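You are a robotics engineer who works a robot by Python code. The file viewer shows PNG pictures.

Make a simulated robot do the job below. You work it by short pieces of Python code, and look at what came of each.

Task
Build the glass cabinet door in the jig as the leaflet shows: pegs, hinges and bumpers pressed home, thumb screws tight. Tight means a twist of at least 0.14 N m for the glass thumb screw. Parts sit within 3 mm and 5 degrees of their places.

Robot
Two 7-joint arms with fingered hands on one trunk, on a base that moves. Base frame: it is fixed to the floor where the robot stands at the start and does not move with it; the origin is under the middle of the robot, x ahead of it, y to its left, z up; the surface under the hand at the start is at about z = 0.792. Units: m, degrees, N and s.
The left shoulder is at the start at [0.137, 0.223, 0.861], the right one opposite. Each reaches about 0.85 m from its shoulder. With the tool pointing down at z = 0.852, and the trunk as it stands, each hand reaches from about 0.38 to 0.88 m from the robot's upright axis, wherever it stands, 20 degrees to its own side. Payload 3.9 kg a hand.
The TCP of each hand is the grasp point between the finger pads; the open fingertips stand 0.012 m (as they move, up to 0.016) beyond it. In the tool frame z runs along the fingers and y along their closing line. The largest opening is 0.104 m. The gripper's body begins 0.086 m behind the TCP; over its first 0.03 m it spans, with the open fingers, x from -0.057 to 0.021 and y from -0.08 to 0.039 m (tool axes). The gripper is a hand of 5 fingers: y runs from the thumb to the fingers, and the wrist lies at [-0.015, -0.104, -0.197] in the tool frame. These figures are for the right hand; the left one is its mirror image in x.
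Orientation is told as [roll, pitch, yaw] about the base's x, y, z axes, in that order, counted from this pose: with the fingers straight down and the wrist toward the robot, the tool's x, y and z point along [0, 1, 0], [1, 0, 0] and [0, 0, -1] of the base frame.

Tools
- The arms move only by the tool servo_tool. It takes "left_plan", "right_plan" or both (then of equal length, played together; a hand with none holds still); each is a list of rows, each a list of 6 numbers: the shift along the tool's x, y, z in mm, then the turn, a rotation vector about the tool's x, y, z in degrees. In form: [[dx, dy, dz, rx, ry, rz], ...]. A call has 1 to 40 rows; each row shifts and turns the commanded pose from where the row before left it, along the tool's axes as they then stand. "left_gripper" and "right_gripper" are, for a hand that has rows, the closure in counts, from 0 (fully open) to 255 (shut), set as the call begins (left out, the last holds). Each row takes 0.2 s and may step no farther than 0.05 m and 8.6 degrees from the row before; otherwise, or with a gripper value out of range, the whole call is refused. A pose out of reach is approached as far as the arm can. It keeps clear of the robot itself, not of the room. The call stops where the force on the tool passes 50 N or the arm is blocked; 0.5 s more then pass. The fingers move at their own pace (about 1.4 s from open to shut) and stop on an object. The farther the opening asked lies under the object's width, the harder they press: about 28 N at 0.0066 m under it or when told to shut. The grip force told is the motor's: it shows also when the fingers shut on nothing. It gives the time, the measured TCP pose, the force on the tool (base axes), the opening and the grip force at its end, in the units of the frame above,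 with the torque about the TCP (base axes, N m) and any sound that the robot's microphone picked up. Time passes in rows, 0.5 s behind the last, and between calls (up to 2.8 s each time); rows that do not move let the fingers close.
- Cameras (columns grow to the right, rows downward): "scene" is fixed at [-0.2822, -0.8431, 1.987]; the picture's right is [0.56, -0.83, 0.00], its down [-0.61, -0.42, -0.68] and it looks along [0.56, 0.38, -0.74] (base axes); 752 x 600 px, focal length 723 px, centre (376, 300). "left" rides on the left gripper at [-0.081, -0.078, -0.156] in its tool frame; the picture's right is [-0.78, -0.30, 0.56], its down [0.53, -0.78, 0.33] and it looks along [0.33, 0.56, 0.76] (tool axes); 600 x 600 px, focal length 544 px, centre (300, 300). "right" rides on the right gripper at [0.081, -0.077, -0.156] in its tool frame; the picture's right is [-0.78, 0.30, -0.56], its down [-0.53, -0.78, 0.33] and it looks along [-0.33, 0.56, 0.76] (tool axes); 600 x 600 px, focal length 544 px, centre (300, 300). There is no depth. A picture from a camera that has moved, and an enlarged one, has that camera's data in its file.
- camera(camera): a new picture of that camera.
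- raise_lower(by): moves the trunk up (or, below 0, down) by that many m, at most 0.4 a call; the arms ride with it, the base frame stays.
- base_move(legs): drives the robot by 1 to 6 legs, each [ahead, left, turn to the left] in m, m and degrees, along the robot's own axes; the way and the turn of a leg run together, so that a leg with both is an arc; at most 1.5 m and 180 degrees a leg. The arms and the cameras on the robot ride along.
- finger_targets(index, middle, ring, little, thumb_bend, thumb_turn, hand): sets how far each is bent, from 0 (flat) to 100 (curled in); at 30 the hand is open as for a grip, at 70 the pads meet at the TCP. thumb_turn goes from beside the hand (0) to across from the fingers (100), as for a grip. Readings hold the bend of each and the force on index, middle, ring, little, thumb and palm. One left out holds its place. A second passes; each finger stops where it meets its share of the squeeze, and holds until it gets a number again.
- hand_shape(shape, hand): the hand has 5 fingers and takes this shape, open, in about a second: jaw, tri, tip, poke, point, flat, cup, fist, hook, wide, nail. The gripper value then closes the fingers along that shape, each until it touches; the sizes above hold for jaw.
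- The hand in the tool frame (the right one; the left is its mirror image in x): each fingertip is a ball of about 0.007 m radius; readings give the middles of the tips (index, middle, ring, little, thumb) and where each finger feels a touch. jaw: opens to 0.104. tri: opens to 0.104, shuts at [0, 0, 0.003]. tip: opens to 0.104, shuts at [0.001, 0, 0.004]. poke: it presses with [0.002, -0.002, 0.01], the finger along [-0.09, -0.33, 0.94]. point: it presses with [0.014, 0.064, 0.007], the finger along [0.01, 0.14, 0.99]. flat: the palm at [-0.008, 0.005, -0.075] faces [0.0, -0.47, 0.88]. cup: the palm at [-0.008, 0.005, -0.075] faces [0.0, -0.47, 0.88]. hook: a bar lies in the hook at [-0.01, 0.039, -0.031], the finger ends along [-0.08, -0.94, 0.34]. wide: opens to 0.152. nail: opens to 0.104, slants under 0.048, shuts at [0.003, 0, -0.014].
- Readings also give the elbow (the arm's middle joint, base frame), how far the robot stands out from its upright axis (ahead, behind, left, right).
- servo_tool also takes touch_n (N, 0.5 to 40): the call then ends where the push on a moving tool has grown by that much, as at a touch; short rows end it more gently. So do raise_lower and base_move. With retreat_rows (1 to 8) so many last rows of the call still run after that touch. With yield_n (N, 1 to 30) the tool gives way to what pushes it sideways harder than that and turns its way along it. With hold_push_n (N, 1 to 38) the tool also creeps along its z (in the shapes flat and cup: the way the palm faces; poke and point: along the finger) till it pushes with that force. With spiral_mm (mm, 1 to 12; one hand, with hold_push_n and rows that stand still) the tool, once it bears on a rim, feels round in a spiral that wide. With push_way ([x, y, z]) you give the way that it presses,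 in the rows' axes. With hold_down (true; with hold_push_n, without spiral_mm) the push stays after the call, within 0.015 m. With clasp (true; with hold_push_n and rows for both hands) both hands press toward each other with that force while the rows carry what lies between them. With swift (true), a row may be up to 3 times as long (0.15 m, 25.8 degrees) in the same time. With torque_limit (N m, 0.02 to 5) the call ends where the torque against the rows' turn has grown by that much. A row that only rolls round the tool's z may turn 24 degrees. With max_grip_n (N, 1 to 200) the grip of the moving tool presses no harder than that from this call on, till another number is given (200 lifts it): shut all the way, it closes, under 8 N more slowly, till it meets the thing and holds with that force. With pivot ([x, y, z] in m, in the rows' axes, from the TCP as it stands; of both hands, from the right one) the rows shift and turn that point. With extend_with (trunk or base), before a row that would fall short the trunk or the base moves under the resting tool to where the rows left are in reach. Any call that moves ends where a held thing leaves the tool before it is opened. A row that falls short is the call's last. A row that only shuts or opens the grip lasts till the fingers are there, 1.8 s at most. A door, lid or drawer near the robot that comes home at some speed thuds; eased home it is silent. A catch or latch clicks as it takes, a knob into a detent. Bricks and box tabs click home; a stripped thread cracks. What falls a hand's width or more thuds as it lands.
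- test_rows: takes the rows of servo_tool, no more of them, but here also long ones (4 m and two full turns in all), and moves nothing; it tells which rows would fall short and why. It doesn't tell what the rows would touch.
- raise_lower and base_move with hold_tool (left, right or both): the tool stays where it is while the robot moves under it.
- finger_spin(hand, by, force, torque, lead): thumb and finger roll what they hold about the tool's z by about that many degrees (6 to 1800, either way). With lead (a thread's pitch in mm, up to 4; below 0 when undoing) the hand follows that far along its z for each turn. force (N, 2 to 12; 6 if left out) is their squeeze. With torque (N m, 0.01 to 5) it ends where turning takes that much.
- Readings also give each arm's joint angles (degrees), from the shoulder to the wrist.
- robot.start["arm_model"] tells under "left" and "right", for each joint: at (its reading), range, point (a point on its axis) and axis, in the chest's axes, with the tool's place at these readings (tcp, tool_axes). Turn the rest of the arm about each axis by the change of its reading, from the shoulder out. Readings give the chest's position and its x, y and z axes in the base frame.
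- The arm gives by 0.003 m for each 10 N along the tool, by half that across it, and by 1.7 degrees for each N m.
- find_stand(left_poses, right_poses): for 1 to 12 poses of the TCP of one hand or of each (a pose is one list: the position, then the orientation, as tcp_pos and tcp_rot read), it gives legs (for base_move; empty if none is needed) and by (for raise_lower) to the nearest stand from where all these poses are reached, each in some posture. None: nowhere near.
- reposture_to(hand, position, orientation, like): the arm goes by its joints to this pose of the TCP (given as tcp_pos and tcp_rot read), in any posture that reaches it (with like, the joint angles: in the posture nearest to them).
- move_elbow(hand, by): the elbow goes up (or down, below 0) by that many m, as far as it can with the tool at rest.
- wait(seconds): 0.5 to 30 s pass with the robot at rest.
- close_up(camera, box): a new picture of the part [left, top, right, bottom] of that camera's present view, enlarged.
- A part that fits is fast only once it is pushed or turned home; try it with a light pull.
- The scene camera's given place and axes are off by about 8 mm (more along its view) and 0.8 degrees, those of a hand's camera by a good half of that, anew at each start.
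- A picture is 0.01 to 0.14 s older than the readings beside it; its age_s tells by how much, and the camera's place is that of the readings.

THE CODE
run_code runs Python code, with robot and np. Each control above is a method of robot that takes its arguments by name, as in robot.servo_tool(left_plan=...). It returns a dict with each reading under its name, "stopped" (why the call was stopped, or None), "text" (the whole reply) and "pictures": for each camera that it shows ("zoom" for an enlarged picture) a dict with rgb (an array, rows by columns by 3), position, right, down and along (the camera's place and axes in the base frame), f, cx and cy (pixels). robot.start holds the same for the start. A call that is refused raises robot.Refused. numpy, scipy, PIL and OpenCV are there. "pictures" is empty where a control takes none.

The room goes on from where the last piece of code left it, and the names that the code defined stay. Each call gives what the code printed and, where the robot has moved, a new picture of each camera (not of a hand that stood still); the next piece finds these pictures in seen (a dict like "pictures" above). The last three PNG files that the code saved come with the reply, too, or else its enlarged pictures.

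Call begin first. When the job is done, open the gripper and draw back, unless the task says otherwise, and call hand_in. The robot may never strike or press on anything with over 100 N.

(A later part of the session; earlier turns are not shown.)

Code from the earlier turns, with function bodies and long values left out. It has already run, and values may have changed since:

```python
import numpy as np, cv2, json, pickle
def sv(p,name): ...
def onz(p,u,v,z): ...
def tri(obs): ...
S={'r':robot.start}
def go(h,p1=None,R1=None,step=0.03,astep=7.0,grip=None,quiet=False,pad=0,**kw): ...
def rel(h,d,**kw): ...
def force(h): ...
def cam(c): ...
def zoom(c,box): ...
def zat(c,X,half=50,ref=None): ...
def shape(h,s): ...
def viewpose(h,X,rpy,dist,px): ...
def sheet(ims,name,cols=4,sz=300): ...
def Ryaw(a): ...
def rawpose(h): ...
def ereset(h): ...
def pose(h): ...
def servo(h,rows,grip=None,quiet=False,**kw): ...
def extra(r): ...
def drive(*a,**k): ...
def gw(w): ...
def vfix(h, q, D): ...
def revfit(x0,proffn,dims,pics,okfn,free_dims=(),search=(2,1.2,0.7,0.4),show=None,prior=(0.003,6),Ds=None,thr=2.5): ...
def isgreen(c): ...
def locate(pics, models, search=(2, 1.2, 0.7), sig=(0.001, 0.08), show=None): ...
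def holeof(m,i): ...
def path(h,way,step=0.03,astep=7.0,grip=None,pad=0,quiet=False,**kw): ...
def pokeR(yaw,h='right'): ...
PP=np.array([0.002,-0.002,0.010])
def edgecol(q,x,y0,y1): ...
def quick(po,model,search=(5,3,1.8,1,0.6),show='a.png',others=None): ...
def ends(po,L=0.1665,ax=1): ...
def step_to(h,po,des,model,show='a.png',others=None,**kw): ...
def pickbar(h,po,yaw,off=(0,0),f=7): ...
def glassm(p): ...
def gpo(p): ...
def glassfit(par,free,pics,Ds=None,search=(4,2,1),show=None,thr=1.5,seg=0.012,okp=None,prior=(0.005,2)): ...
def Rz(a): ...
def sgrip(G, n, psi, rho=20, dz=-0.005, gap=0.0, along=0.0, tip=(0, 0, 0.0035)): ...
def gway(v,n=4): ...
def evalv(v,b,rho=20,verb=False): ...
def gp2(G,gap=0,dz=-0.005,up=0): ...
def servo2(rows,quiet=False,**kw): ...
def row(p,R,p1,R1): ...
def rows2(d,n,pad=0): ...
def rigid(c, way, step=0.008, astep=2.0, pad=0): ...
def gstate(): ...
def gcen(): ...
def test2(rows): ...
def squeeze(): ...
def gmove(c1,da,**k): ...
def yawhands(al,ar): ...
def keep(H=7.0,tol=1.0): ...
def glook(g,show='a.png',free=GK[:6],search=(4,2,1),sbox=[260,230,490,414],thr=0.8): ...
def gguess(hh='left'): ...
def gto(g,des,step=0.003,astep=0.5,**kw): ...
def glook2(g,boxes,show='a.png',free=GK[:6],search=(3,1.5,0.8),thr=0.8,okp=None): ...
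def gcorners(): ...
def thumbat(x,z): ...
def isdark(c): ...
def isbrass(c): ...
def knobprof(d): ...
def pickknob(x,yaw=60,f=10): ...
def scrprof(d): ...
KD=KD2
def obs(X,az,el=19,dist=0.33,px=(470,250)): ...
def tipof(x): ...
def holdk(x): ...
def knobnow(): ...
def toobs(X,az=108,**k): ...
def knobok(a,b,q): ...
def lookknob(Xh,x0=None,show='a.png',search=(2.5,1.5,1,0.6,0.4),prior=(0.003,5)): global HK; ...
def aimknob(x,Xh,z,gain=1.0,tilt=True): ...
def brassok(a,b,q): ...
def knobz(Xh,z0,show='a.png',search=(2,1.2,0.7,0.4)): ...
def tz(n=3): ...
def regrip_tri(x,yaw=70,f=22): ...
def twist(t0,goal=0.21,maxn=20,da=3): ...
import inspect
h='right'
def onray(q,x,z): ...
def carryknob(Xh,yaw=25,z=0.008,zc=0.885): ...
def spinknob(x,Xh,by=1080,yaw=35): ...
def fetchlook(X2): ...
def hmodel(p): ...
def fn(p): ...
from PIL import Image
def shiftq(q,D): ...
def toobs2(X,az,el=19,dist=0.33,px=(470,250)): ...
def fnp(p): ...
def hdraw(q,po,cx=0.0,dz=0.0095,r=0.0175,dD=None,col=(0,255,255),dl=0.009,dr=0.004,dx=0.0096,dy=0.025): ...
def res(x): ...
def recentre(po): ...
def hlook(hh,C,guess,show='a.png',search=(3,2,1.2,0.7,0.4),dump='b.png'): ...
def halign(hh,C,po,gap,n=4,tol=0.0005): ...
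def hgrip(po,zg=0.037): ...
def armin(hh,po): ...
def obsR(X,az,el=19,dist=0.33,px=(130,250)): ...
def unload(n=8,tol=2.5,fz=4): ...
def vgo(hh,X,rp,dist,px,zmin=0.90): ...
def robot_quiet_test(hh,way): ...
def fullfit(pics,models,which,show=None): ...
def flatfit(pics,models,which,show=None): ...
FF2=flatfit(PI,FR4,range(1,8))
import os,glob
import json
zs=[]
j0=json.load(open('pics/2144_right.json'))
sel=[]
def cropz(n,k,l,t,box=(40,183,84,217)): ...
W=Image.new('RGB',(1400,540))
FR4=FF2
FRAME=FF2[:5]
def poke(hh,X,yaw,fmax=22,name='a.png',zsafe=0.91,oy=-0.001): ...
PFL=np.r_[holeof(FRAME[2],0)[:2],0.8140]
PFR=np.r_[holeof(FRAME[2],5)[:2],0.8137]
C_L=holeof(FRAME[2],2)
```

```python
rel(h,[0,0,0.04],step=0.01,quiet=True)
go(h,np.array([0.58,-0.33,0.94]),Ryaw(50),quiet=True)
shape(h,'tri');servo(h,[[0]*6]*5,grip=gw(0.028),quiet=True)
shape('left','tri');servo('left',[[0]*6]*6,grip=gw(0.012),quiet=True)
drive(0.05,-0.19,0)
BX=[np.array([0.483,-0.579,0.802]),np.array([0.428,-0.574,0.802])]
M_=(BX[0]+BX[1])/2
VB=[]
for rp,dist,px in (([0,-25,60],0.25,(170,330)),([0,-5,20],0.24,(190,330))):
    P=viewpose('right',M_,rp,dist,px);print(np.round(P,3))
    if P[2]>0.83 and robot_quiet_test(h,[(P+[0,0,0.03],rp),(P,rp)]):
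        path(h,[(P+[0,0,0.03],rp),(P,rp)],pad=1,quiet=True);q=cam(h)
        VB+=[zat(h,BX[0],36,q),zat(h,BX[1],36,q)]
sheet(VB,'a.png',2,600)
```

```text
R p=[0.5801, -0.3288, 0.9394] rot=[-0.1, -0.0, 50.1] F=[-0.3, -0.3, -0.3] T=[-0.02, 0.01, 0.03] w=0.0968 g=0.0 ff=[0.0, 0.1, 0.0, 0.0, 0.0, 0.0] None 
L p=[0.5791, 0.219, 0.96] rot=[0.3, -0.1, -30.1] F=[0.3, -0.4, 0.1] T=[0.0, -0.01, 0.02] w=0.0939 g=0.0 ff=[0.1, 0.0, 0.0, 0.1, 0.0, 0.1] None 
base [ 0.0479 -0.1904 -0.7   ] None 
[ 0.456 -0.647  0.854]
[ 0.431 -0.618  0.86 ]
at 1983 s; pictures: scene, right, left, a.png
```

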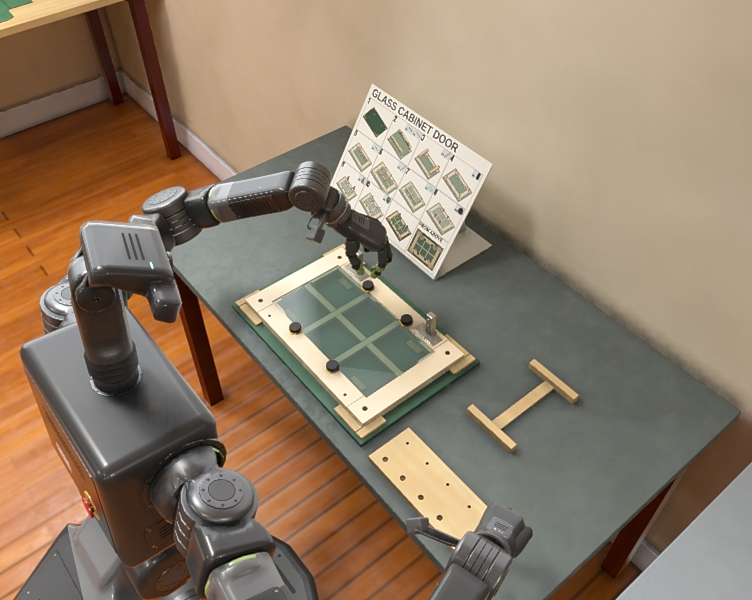

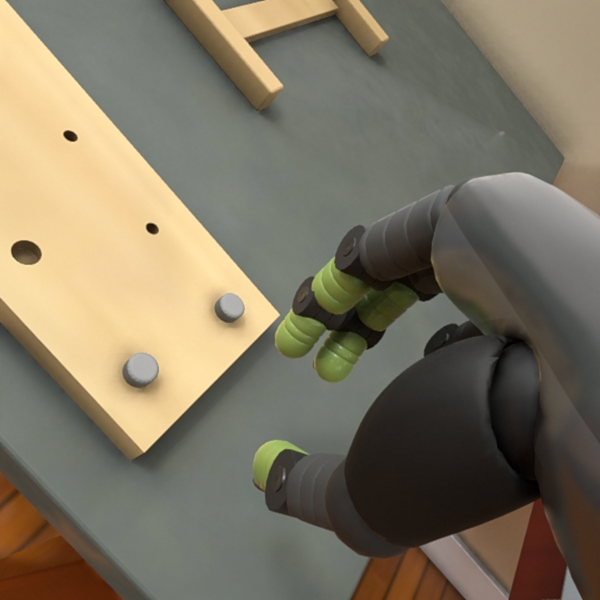

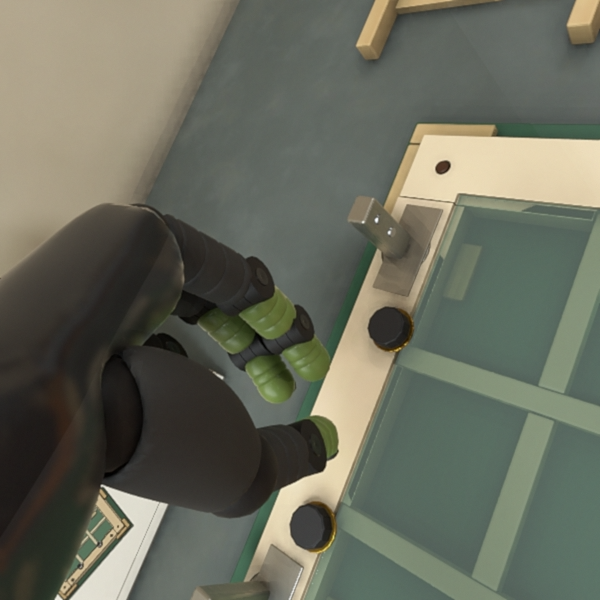

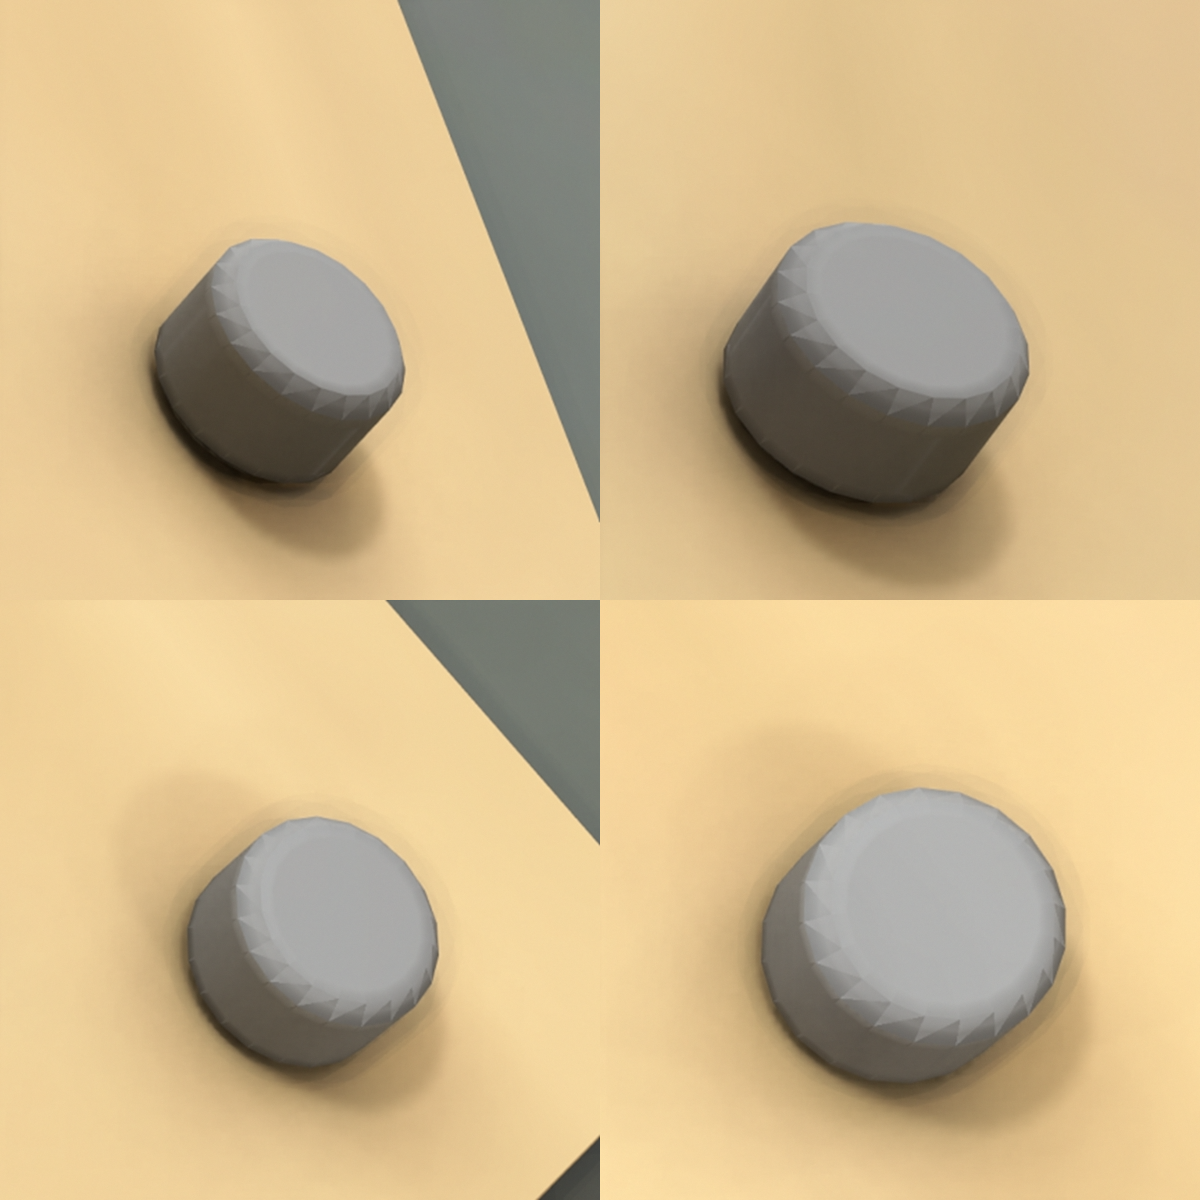

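```python
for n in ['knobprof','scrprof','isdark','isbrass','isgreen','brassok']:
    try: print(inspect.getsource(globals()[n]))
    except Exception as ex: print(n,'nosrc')
print(KD,knobprof(KD),scrprof(KD))
import subprocess
print(subprocess.run("grep -n -A42 'def revfit' h*.py | tail -60",shell=True,capture_output=True,text=True).stdout)
for a,b,pa,pb in ((0,2,(315,312),(345,305)),(1,3,(307,305),(342,303))):
    print(tri([(VB[a],*pa),(VB[b],*pb)]))
print(VB[0]['rgb'][310,310],VB[0]['rgb'][420,240],VB[0]['rgb'][200,100],VB[0]['rgb'][520,330])
```

```text
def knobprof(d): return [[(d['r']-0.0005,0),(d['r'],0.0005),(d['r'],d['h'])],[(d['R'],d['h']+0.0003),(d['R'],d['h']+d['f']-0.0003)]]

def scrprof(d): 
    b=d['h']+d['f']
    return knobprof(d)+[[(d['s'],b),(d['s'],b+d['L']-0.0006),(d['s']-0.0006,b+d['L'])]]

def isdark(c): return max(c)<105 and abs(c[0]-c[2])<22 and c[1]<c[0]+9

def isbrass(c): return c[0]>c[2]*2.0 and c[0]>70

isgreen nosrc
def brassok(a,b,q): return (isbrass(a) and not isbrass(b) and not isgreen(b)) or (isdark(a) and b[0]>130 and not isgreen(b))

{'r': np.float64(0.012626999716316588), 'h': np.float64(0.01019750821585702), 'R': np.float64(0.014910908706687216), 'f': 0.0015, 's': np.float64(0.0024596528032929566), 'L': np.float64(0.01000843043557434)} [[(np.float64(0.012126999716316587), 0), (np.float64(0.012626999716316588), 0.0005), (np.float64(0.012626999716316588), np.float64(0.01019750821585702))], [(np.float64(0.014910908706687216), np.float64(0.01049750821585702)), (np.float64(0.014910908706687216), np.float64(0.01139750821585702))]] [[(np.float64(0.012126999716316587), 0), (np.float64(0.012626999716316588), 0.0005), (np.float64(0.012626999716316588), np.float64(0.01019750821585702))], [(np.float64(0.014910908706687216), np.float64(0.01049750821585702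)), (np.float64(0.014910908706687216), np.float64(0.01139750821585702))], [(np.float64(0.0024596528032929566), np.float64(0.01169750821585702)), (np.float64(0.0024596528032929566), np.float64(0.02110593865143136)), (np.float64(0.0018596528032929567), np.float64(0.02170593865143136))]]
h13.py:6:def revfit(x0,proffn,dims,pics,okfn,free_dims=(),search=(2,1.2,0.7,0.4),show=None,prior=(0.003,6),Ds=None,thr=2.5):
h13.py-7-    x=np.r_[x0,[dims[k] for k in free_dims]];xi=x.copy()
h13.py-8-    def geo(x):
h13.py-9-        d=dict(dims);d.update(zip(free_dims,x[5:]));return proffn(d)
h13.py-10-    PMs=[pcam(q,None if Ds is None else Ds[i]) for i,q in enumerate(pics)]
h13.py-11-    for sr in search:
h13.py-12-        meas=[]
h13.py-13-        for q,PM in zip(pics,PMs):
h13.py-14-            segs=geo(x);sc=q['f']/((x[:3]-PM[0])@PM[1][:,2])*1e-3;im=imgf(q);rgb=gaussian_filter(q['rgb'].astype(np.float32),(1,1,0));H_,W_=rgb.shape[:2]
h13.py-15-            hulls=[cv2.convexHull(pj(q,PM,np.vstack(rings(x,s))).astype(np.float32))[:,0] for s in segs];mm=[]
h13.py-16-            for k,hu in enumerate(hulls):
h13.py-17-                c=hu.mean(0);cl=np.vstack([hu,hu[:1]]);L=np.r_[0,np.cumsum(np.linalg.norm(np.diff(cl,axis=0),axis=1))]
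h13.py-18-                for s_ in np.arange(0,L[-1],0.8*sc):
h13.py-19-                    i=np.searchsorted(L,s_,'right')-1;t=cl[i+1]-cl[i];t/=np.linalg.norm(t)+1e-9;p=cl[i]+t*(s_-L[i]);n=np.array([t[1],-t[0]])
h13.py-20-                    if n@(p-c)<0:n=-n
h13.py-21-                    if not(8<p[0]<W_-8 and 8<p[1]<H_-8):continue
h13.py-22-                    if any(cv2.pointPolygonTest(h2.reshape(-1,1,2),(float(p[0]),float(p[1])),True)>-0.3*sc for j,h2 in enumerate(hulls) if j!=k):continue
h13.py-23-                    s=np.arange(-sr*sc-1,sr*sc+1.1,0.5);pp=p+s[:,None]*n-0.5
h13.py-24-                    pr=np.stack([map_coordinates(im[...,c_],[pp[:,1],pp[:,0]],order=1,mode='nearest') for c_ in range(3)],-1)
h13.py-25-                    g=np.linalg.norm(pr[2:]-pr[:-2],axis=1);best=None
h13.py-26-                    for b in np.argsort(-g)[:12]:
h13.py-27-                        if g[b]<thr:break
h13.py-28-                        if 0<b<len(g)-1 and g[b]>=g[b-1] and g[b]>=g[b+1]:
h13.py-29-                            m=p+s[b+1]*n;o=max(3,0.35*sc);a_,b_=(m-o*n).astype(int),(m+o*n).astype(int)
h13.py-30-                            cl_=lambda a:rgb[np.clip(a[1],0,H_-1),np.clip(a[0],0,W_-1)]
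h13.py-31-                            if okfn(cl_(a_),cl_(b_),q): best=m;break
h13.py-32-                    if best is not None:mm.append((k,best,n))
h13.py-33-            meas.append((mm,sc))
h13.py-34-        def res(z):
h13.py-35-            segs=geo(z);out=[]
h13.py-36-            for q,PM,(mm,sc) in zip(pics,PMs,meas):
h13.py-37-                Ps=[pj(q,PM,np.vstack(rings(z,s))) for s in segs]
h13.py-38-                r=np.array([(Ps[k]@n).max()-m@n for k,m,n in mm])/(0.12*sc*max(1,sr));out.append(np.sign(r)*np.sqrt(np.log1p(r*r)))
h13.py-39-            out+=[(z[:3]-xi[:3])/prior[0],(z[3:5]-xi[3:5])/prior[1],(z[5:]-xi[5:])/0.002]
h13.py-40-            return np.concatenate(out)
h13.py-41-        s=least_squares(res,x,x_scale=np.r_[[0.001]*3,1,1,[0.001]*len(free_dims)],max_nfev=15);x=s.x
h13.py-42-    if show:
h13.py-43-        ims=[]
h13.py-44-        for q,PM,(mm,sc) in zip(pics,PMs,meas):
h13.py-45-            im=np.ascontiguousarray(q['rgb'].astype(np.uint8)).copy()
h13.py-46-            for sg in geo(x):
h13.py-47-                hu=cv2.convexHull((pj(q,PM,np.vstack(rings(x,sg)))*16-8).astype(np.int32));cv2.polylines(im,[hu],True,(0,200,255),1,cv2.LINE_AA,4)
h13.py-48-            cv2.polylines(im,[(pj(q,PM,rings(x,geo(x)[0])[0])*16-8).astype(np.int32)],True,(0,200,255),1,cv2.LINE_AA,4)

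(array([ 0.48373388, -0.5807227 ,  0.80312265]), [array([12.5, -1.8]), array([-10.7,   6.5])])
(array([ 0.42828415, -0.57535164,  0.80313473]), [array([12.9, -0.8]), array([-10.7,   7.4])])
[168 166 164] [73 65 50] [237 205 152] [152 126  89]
at 1983 s; pictures: none, as the robot has not moved
```

```python
def headprof(d): return [[(d['r']-0.0013,0),(d['r'],0.0013),(d['r'],d['h']-0.0012),(d['r']-0.0012,d['h'])]]
def bumpprof(d): return headprof(d)+[[(d['s'],d['h']),(d['s'],d['h']+d['L']-0.0006),(d['s']-0.0006,d['h']+d['L'])]]
def bumpok(a,b,q):
    a=np.array(a,float);b=np.array(b,float)
    return (not isgreen(a)) and (not isgreen(b)) and a[0]-a[2]<42 and ((b[0]-b[2]>a[0]-a[2]+12) or b.sum()>a.sum()+70)
BD=dict(r=0.0062,h=0.0075,s=0.0025,L=0.008)
BP=[]
for i,(X0,pics) in enumerate((((0.4837,-0.5807,0.8040),[VB[0],VB[2]]),((0.4283,-0.5753,0.8040),[VB[1],VB[3]]))):
    for k,qq in enumerate(pics):
        c=onz(qq,*[(315,312),(345,305),(307,305),(342,303)][2*i+k],0.8040)
        x,d=revfit(list(c)+[0,0],headprof,BD,[qq],bumpok,free_dims=('r','h'),show='ab'[i]+'.png',prior=(0.0006,0.5),search=(1.5,1,0.6,0.4))
    BP.append(x)
```

```text
revfit n [55] rms 0.53 [ 0.4822 -0.5821  0.8041] tilt [-0.1 -0.1] {'r': np.float64(6.41), 'h': np.float64(9.21)}
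revfit n [56] rms 0.61 [ 0.4839 -0.5813  0.804 ] tilt [-0.3 -0.1] {'r': np.float64(6.52), 'h': np.float64(9.18)}
revfit n [57] rms 0.55 [ 0.4274 -0.5765  0.8041] tilt [ 0.  -0.1] {'r': np.float64(6.43), 'h': np.float64(9.3)}
revfit n [57] rms 0.61 [ 0.4285 -0.5757  0.804 ] tilt [-0.3 -0.1] {'r': np.float64(6.48), 'h': np.float64(9.14)}
at 1983 s; pictures: a.png, b.png
```

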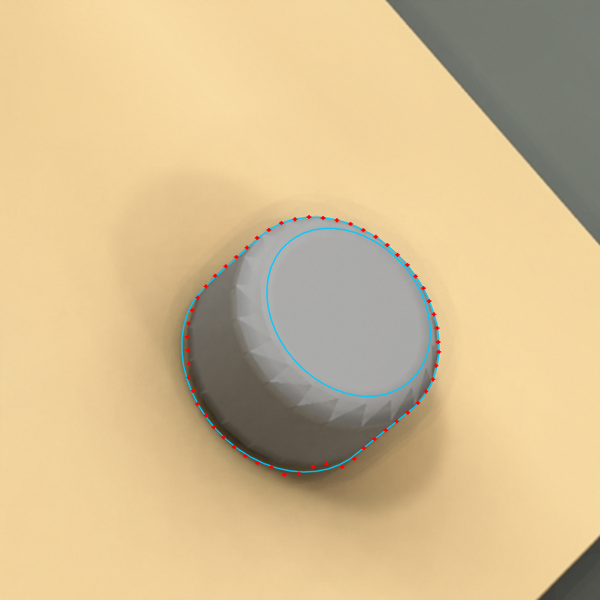

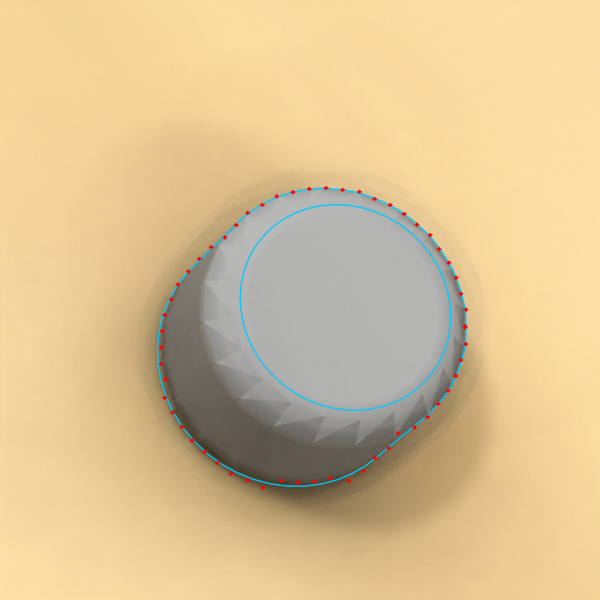

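```python
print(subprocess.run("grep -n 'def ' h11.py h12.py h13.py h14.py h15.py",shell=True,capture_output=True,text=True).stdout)
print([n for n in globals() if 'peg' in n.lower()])
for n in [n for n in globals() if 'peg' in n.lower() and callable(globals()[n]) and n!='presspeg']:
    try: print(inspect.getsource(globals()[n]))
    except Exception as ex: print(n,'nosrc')
```

```text
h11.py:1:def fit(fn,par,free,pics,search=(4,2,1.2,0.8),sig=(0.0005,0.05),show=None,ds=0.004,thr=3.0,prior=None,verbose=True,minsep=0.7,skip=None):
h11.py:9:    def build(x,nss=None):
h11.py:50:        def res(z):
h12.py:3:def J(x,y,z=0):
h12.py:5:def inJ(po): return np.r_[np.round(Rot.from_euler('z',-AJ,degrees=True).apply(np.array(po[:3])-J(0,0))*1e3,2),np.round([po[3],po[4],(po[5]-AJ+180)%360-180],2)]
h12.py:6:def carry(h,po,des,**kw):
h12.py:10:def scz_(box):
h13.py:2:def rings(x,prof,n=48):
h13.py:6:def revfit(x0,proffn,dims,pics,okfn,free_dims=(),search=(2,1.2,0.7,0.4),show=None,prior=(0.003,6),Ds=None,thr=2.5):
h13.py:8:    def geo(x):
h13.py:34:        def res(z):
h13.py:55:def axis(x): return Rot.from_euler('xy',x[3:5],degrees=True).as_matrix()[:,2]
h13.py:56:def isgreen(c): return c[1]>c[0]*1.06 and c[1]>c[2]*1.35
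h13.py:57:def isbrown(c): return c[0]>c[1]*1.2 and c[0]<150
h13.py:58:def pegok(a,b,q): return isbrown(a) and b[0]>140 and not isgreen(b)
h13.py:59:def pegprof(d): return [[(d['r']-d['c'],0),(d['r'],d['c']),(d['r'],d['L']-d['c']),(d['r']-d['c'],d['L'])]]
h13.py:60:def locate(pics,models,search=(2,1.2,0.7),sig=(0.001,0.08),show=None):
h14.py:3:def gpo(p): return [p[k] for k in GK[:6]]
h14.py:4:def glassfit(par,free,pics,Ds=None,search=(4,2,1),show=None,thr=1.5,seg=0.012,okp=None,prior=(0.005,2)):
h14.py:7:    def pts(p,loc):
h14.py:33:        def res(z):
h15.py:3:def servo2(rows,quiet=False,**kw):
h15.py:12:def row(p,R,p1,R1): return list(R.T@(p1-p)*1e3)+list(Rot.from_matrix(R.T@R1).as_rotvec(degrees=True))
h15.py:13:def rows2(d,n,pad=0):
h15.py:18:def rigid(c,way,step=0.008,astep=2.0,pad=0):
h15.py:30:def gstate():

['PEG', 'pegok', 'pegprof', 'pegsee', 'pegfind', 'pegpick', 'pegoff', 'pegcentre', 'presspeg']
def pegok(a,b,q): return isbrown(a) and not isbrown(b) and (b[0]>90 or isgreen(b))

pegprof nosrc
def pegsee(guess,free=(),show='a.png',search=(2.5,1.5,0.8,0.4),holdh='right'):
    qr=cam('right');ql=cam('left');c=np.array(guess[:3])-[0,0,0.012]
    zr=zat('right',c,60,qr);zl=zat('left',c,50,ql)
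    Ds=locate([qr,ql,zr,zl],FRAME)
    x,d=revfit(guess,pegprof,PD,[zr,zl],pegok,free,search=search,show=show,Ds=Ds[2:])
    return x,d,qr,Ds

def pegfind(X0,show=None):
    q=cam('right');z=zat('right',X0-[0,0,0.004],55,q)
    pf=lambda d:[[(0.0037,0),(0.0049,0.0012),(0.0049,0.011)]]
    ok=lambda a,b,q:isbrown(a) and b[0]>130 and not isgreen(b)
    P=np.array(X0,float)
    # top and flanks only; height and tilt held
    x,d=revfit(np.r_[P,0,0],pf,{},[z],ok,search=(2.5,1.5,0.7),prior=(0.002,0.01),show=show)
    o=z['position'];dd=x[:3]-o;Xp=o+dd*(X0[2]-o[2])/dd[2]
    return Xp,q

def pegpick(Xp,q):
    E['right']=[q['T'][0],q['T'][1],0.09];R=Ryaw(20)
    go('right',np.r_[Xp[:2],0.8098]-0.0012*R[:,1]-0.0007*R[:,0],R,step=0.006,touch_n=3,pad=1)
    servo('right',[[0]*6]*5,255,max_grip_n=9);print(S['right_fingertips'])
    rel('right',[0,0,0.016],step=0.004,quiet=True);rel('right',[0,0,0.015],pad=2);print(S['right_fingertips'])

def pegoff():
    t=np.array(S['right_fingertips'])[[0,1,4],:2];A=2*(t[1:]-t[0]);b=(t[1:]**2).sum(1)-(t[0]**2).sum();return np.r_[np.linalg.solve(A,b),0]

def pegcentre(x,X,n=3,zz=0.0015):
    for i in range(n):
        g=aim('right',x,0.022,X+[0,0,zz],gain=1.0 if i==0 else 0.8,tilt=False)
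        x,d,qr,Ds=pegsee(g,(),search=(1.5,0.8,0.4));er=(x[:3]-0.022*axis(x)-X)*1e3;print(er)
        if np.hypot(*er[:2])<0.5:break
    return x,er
at 1983 s; pictures: none, as the robot has not moved
```

```python
BD.update(r=0.00648,h=0.0088);ZB=0.7968+0.0088
def bfind(X0,show='a.png'):
    q=cam('right');z=zat('right',X0-[0,0,0.004],40,q)
    x,d=revfit(np.r_[X0,0,0],headprof,BD,[z],bumpok,search=(3,2,1.2,0.7,0.4),prior=(0.002,0.01),show=show)
    return onray(z,x,ZB),q
def bdown(X0,yaw=25):
    R=Ryaw(yaw);p,_=pose(h)
    path(h,[(np.r_[p[:2],max(p[2],0.86)],None),(np.r_[X0[:2],0.86],R),(np.r_[X0[:2],0.835],R)],grip=gw(0.028),pad=2,quiet=True,step=0.02)
    Xb,q=bfind(X0);print(np.round(Xb,4));vfix(h,q,np.zeros(6))
    c=Xb-0.0010*R[:,1]-0.0004*R[:,0]
    go(h,np.r_[c[:2],0.814],R,step=0.005,pad=2,quiet=True)
    Xb,q=bfind(Xb,show='b.png');vfix(h,q,np.zeros(6));p,R1=pose(h);print('bumper in tool',np.round(R1.T@(Xb-p)*1e3,1))
    c=Xb-0.0010*R[:,1]-0.0004*R[:,0]
    r=go(h,np.r_[c[:2],0.806],R,step=0.0007,touch_n=3,pad=0)
    Xb,q=bfind(Xb,show='b.png');p,R1=pose(h);print('bumper in tool',np.round(R1.T@(Xb-p)*1e3,1),S['right_finger forces'])
    return Xb
X0=onz(VB[2],345,305,ZB)
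Xb=bdown(X0)
```

```text
revfit n [56] rms 0.66 [ 0.4832 -0.5807  0.8039] tilt [-0. -0.] {}
[ 0.4823 -0.5803  0.8056]
revfit n [55] rms 0.61 [ 0.4837 -0.5808  0.8053] tilt [-0. -0.] {}
bumper in tool [0.6 1.1 8.8]
R p=[0.4818, -0.5823, 0.8076] rot=[0.1, 0.2, 25.2] F=[-0.3, 0.4, 1.8] T=[0.01, 0.02, 0.03] w=0.0276 g=0.2 ff=[0.1, 0.0, 0.0, 0.0, 1.6, 0.0] STOP:stopped in row 13 (right hand): the force on the tool changed by as much as was asked; the commanded pose now lies on the row's line, as far along as the tool got stopped in row 13 (right hand): the force on the tool changed by as much as was asked; the commanded pose now lies on the row's line, as far along as the tool got
revfit n [55] rms 0.62 [ 0.4826 -0.5817  0.8033] tilt [-0. -0.] {}
bumper in tool [ 1.3 -0.1  2. ] [0.1, 0.0, 0.0, 0.0, 1.6, 0.0]
at 1989 s; pictures: scene, right, a.png, b.png
```

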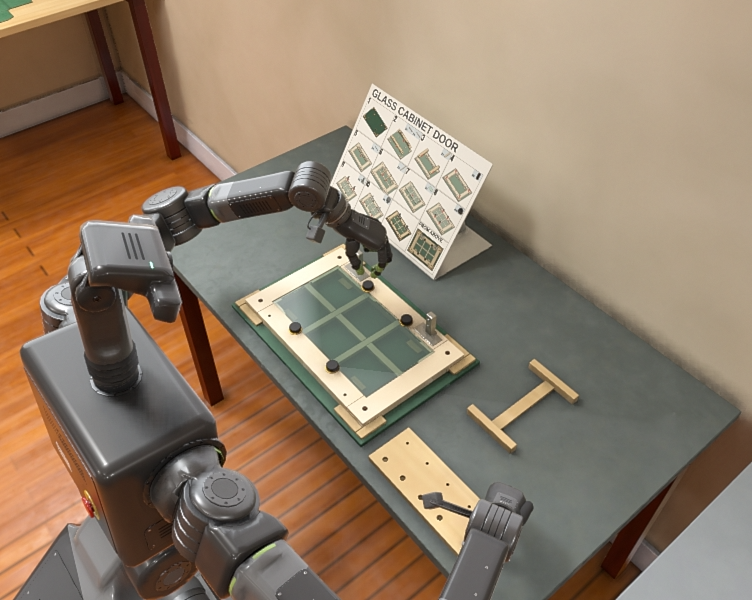

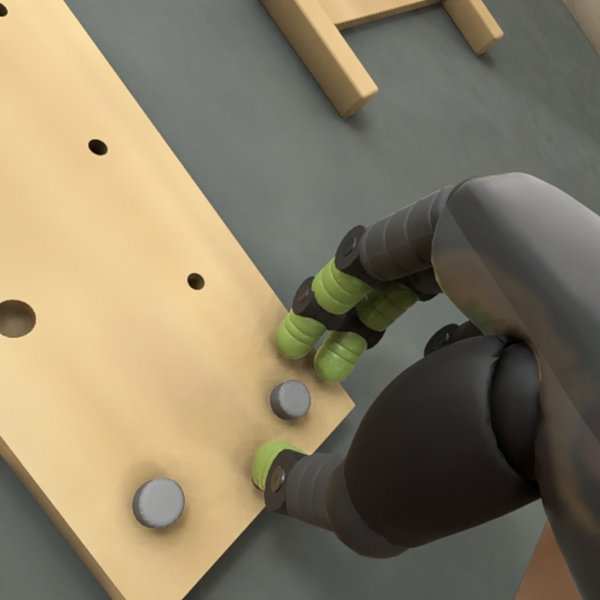

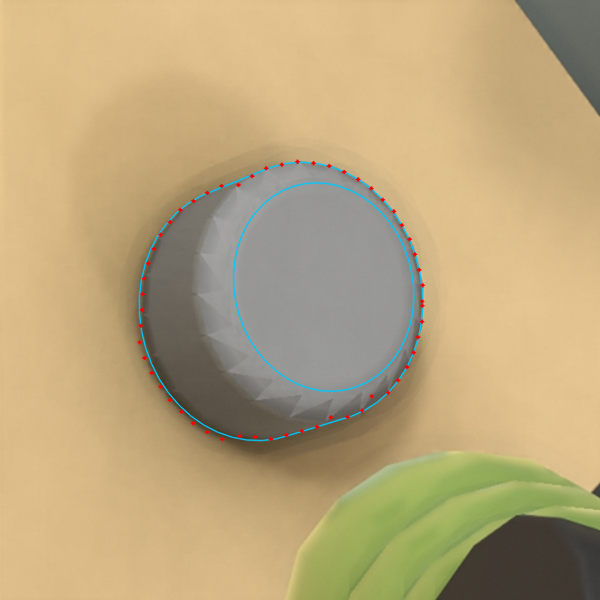

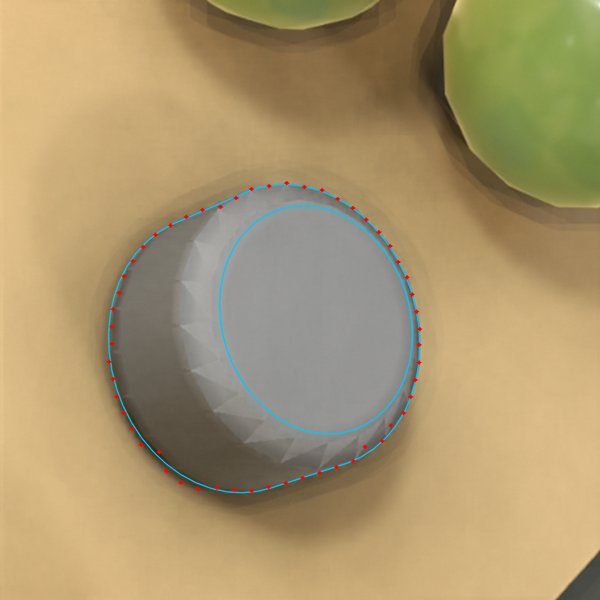

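```python
def bpick(Xb,f=7):
    p,R=pose(h);e=R.T@(Xb-p);d=R@np.array([e[0]-0.0003,e[1]-0.0010,0]);d[2]=0.0009
    rel(h,d,step=0.002,pad=2,quiet=True)
    r=servo(h,[[0]*6]*8,grip=255,max_grip_n=f);print(np.round(S['right_fingertips'],4)[[0,1,4]].tolist(),S['right_touch'])
    H=holdk(np.r_[Xb,0,0])
    rel(h,[0,0,0.012],step=0.0015,quiet=True);rel(h,[0,0,0.022],step=0.005,pad=2)
    return H
HK=bpick(Xb)
x0=knobnow();q=cam(h);z=zat(h,x0[:3]-[0,0,0.005],45,q);sv(z,'a.png')
```

```text
R p=[0.4799, -0.5818, 0.8089] rot=[0.1, 0.1, 25.2] F=[0.2, 0.1, 3.0] T=[-0.03, -0.02, 0.03] w=0.0024 g=4.8 ff=[1.6, 4.8, 0.0, 0.0, 5.4, 0.1]  
[[0.0093, 0.0076, 0.0027], [-0.0083, 0.01, 0.0038], [-0.0004, -0.0073, 0.0036]] [[0.0061, 0.0048, 0.0071], [-0.005, 0.0067, 0.0082], None, None, [0.0001, -0.0039, 0.0071]]
R p=[0.48, -0.5819, 0.8148] rot=[0.1, 0.1, 25.2] F=[0.1, 0.8, 0.3] T=[-0.02, -0.01, -0.02] w=0.0003 g=4.6 ff=[0.0, 0.0, 0.0, 0.0, 0.1, 0.0] STOP:stopped in row 7 (right hand): the held thing left the tool; the commanded pose is now the measured one stopped in row 7 (right hand): the held thing left the tool; the commanded pose is now the measured one
R p=[0.4803, -0.582, 0.8373] rot=[0.1, 0.1, 25.2] F=[-0.5, 0.1, -1.2] T=[-0.03, 0.0, 0.05] w=0.0000 g=7.4 ff=[0.0, 0.1, 0.1, 0.0, 0.1, 0.0]
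at 1996 s; pictures: scene, right, a.png
```

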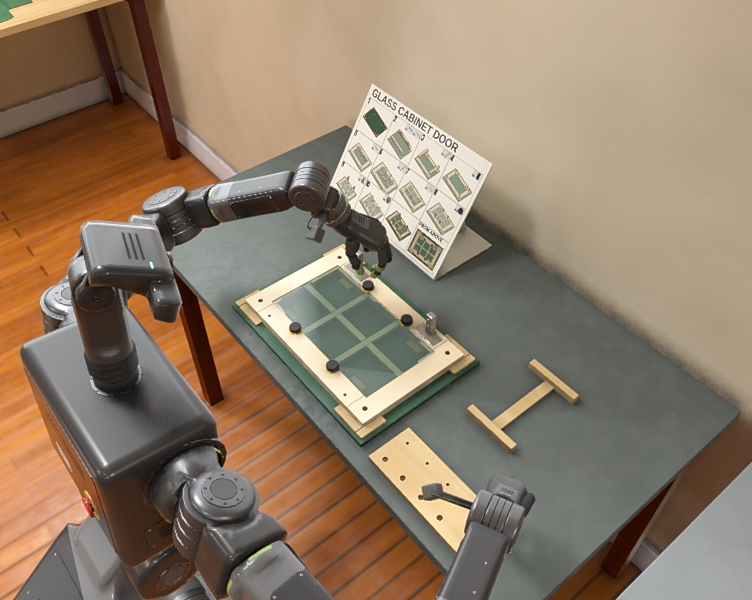

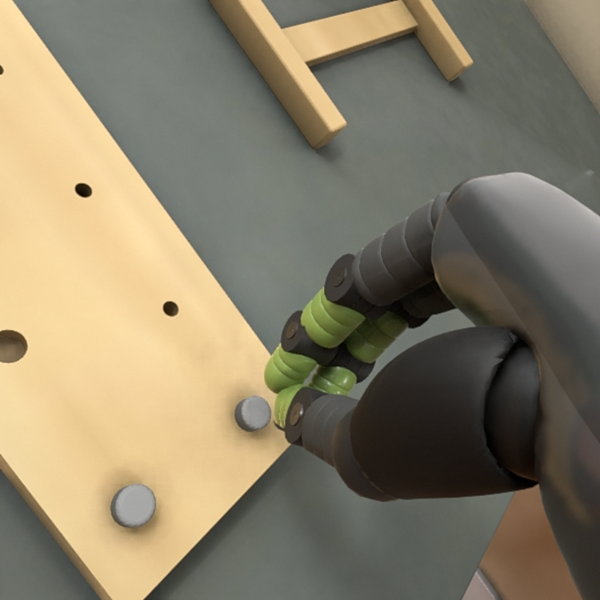

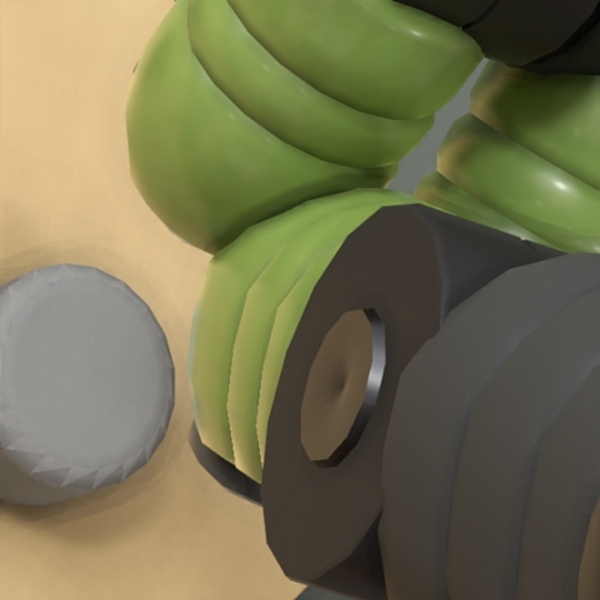

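```python
ereset(h)
rel(h,[0,0,0.015],step=0.008,quiet=True)
shape(h,'nail')
for w in (0.030,0.023,0.013):
    servo(h,[[0]*6]*7,grip=gw(w),quiet=True,max_grip_n=200)
    print(w,S['right_width'],np.round(S['right_fingertips'],4).tolist())
sv(zoom(h,[200,280,420,500]),'a.png')
servo(h,[[0]*6]*5,grip=gw(0.023),quiet=True)
sv(zoom(h,[200,280,420,500]),'b.png')
```

```text
R p=[0.478, -0.5802, 0.8513] rot=[0.1, 0.1, 25.2] F=[0.4, -0.2, -0.4] T=[0.0, 0.0, -0.03] w=0.0915 g=0.0 ff=[0.0, 0.0, 0.0, 0.0, 0.1, 0.0] None 
0.03 0.0298 [[0.0023, 0.0236, -0.0144], [-0.0081, -0.0029, -0.0469], [-0.0254, -0.0071, -0.0548], [-0.0357, -0.0077, -0.0622], [0.0026, -0.0224, -0.0154]]
0.023 0.0232 [[0.0026, 0.019, -0.0139], [-0.0096, -0.0034, -0.0462], [-0.0254, -0.0071, -0.0548], [-0.0368, -0.008, -0.0615], [0.0015, -0.0188, -0.0152]]
0.013 0.0132 [[0.0029, 0.013, -0.0143], [-0.0096, -0.0034, -0.0462], [-0.0254, -0.0071, -0.0548], [-0.036, -0.0082, -0.0619], [0.0036, -0.0142, -0.0151]]
at 2006 s; pictures: scene, right, a.png, b.png
```

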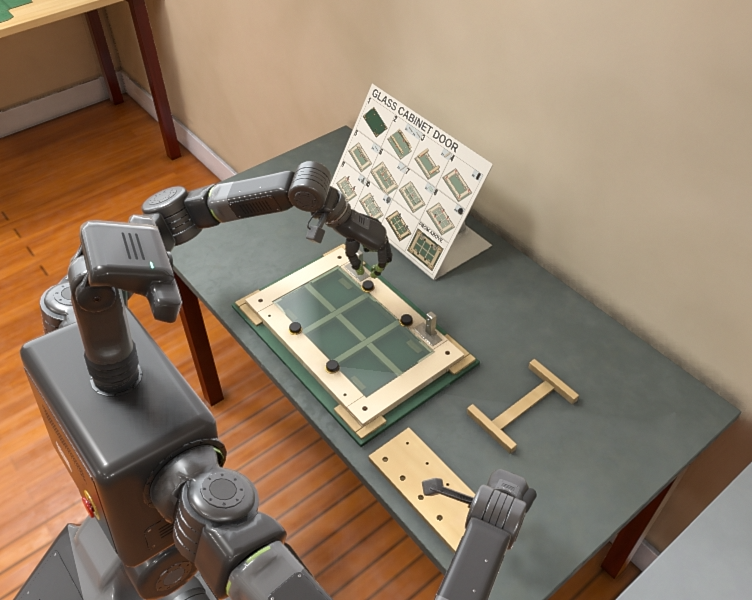

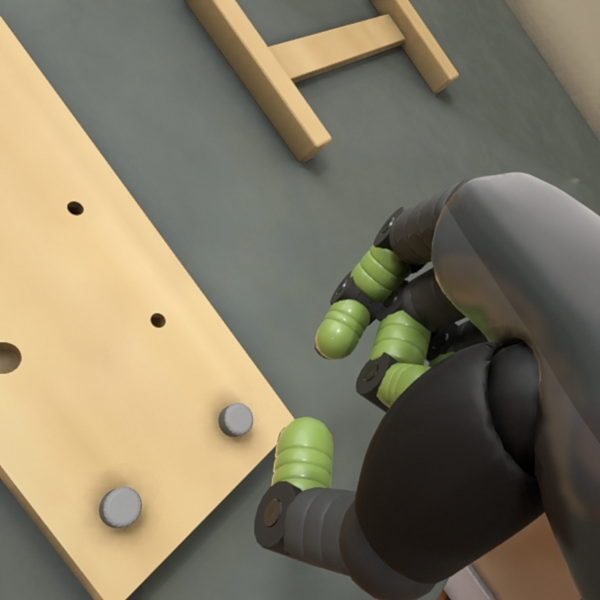

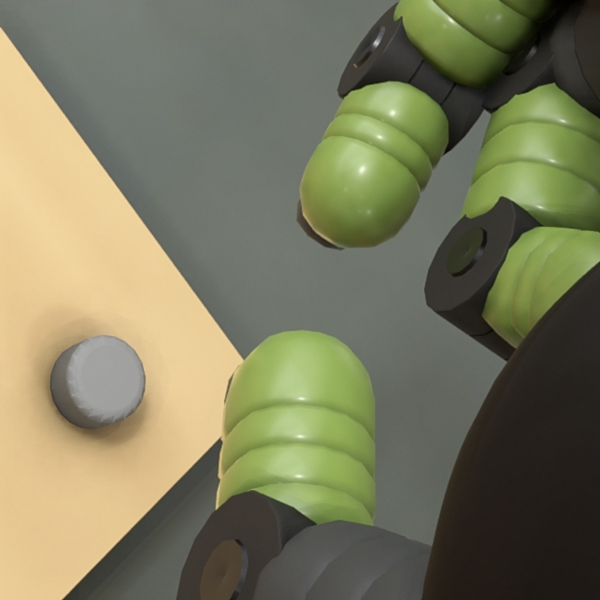

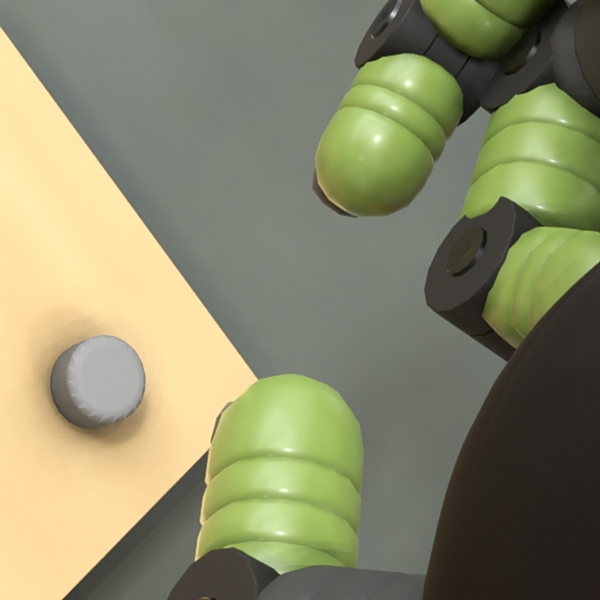

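```python
ZB=0.8035;BD.update(h=0.0082)
NM=np.array([0.0028,0,-0.0145])
def ndown(X0,yaw=25):
    R=Ryaw(yaw);p,_=pose(h)
    at=lambda X,zz: np.r_[X[:2],zz]-R@NM
    path(h,[(np.r_[p[:2],max(p[2],0.83)],None),(at(X0,0.85),R),(at(X0,0.826),R)],grip=gw(0.023),pad=2,quiet=True,step=0.02)
    Xb,q=bfind(X0);vfix(h,q,np.zeros(6))
    go(h,at(Xb,0.809),R,step=0.004,pad=2,quiet=True,touch_n=4)
    for i in range(3):
        Xb,q=bfind(Xb,show='b.png');vfix(h,q,np.zeros(6));p,R1=pose(h);e=R1.T@(Xb-p)-NM;print('bumper - pinch',np.round(e*1e3,1))
        if np.hypot(*e[:2])<0.0006: break
        go(h,at(Xb,0.8085),R,step=0.002,pad=2,quiet=True)
    return Xb
Xb=ndown(onray(VB[2],np.r_[Xb[:2],0.8056],ZB))
r=servo(h,[[0]*6]*8,hold_push_n=3);print(S['right_finger forces'],S['right_touch'])
Xb2,q=bfind(Xb,show='b.png');p,R1=pose(h);print('bumper - pinch',np.round((R1.T@(Xb2-p)-NM)*1e3,1))
```

```text
revfit n [55] rms 0.66 [ 0.4814 -0.5805  0.8052] tilt [ 0. -0.] {}
revfit n [51] rms 0.61 [ 0.4818 -0.58    0.8045] tilt [-0. -0.] {}
bumper - pinch [ 0.8 -0.2  4.6]
revfit n [48] rms 0.68 [ 0.4813 -0.5803  0.8046] tilt [-0. -0.] {}
bumper - pinch [-1.2 -0.   5.3]
revfit n [50] rms 0.66 [ 0.4814 -0.5803  0.8053] tilt [-0. -0.] {}
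bumper - pinch [0.2 0.8 5.4]
R p=[0.4834, -0.5829, 0.7896] rot=[-0.2, -0.2, 24.7] F=[1.2, -0.5, 3.3] T=[0.01, -0.03, 0.0] w=0.0233 g=0.2 ff=[3.2, 0.0, 0.1, 0.1, 0.0, 0.0]  
[3.2, 0.0, 0.1, 0.1, 0.0, 0.0] [[0.0062, 0.0137, -0.0074], None, None, None, None]
revfit n [53] rms 0.81 [ 0.4806 -0.5797  0.8065] tilt [-0. -0.] {}
bumper - pinch [-0.4  0.6  0.6]
at 2013 s; pictures: scene, right, a.png, b.png
```

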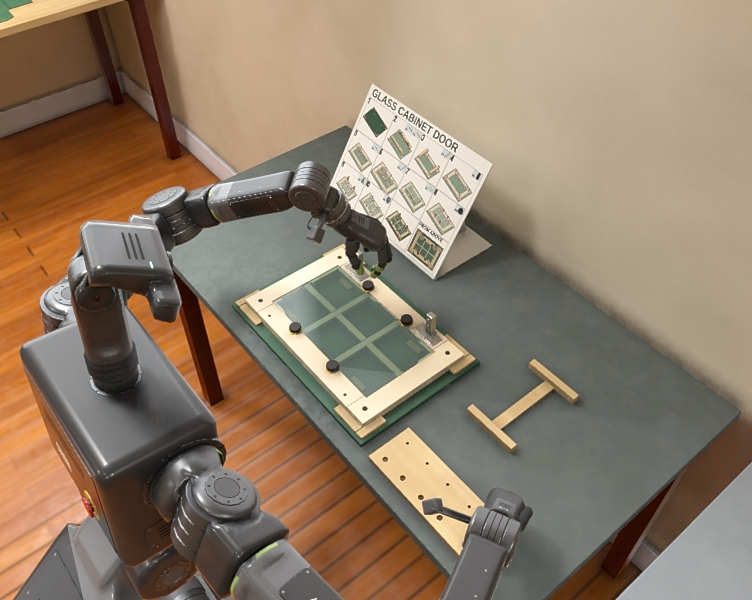

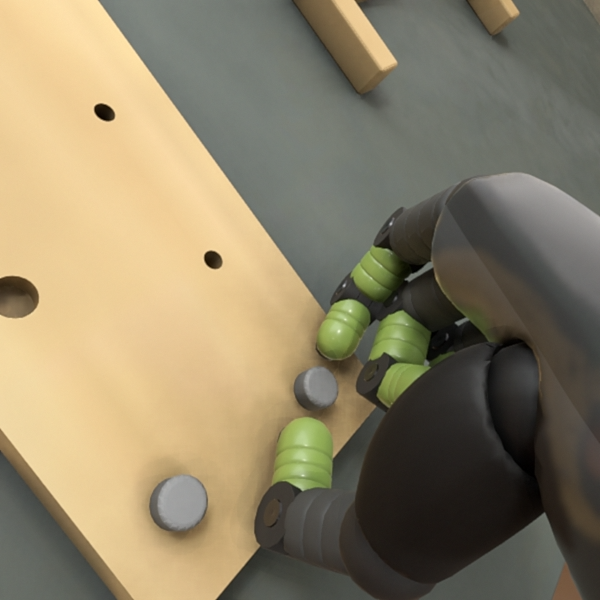

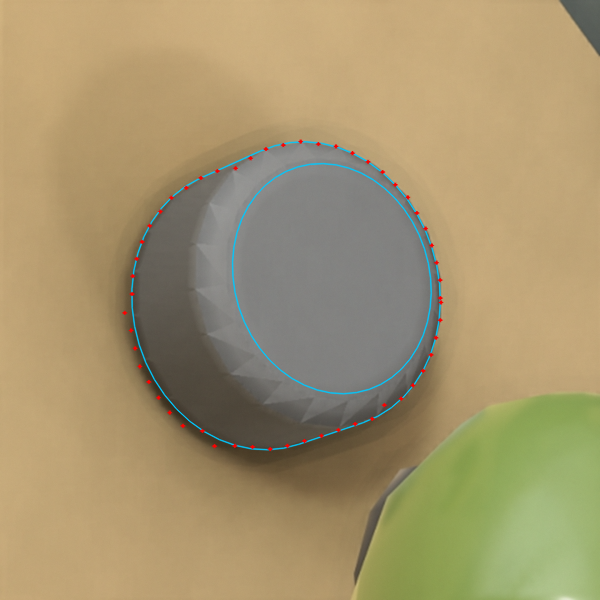

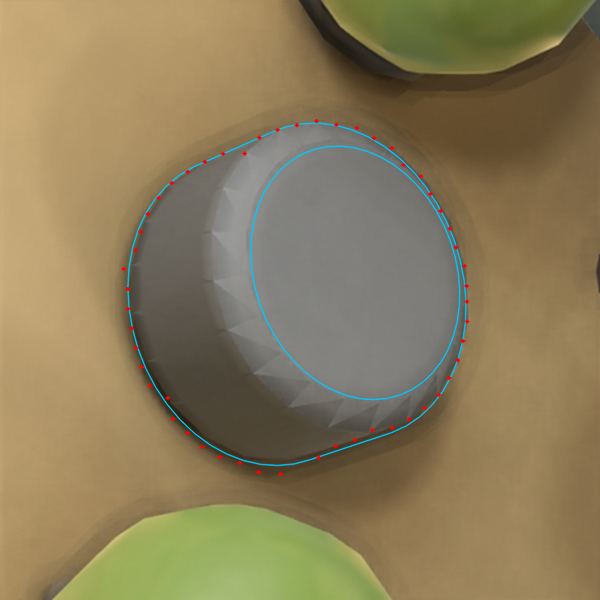

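```python
r=servo(h,[[0]*6]*8,grip=255,max_grip_n=5,hold_push_n=3);print(np.round(S['right_fingertips'],4)[[0,4]].tolist(),S['right_touch'])
a=zoom(h,[265,335,375,445])
r=rel(h,[0,0,0.008],step=0.002);print(S['right_touch'])
b=zoom(h,[265,335,375,445])
if not r['stopped']: r=rel(h,[0,0,0.024],step=0.008,pad=2);print(np.round(S['right_fingertips'],4)[[0,4]].tolist(),S['right_touch'])
c=zoom(h,[265,335,375,445]);sheet([a,b,c],'a.png',3,520)
```

```text
R p=[0.484, -0.5833, 0.79] rot=[-0.2, -0.1, 24.7] F=[1.4, -0.3, 3.0] T=[0.05, -0.04, -0.03] w=0.0090 g=5.1 ff=[7.7, 0.1, 0.1, 0.0, 3.9, 0.2]  
[[0.004, 0.0107, -0.0136], [0.0021, -0.0129, -0.0149]] [[0.005, 0.0093, -0.0095], None, None, None, [0.0024, -0.0074, -0.0139]]
R p=[0.4836, -0.5833, 0.7967] rot=[-0.1, -0.0, 24.7] F=[-0.6, -0.1, 0.1] T=[-0.0, -0.03, 0.0] w=0.0077 g=4.9 ff=[3.5, 0.0, 0.0, 0.0, 3.3, 0.0]  
[[0.0017, 0.0055, -0.0104], None, None, None, [0.0018, -0.0079, -0.0108]]
R p=[0.4834, -0.5831, 0.8203] rot=[-0.1, -0.0, 24.7] F=[-0.6, 0.2, 0.3] T=[0.01, 0.01, 0.01] w=0.0066 g=5.2 ff=[4.8, 0.1, 0.1, 0.0, 4.4, 0.1]  
[[0.0037, 0.0091, -0.0128], [0.0027, -0.0134, -0.0148]] [[0.0022, 0.0039, -0.0095], None, None, None, [0.0016, -0.0085, -0.0097]]
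at 2018 s; pictures: scene, right, a.png
```

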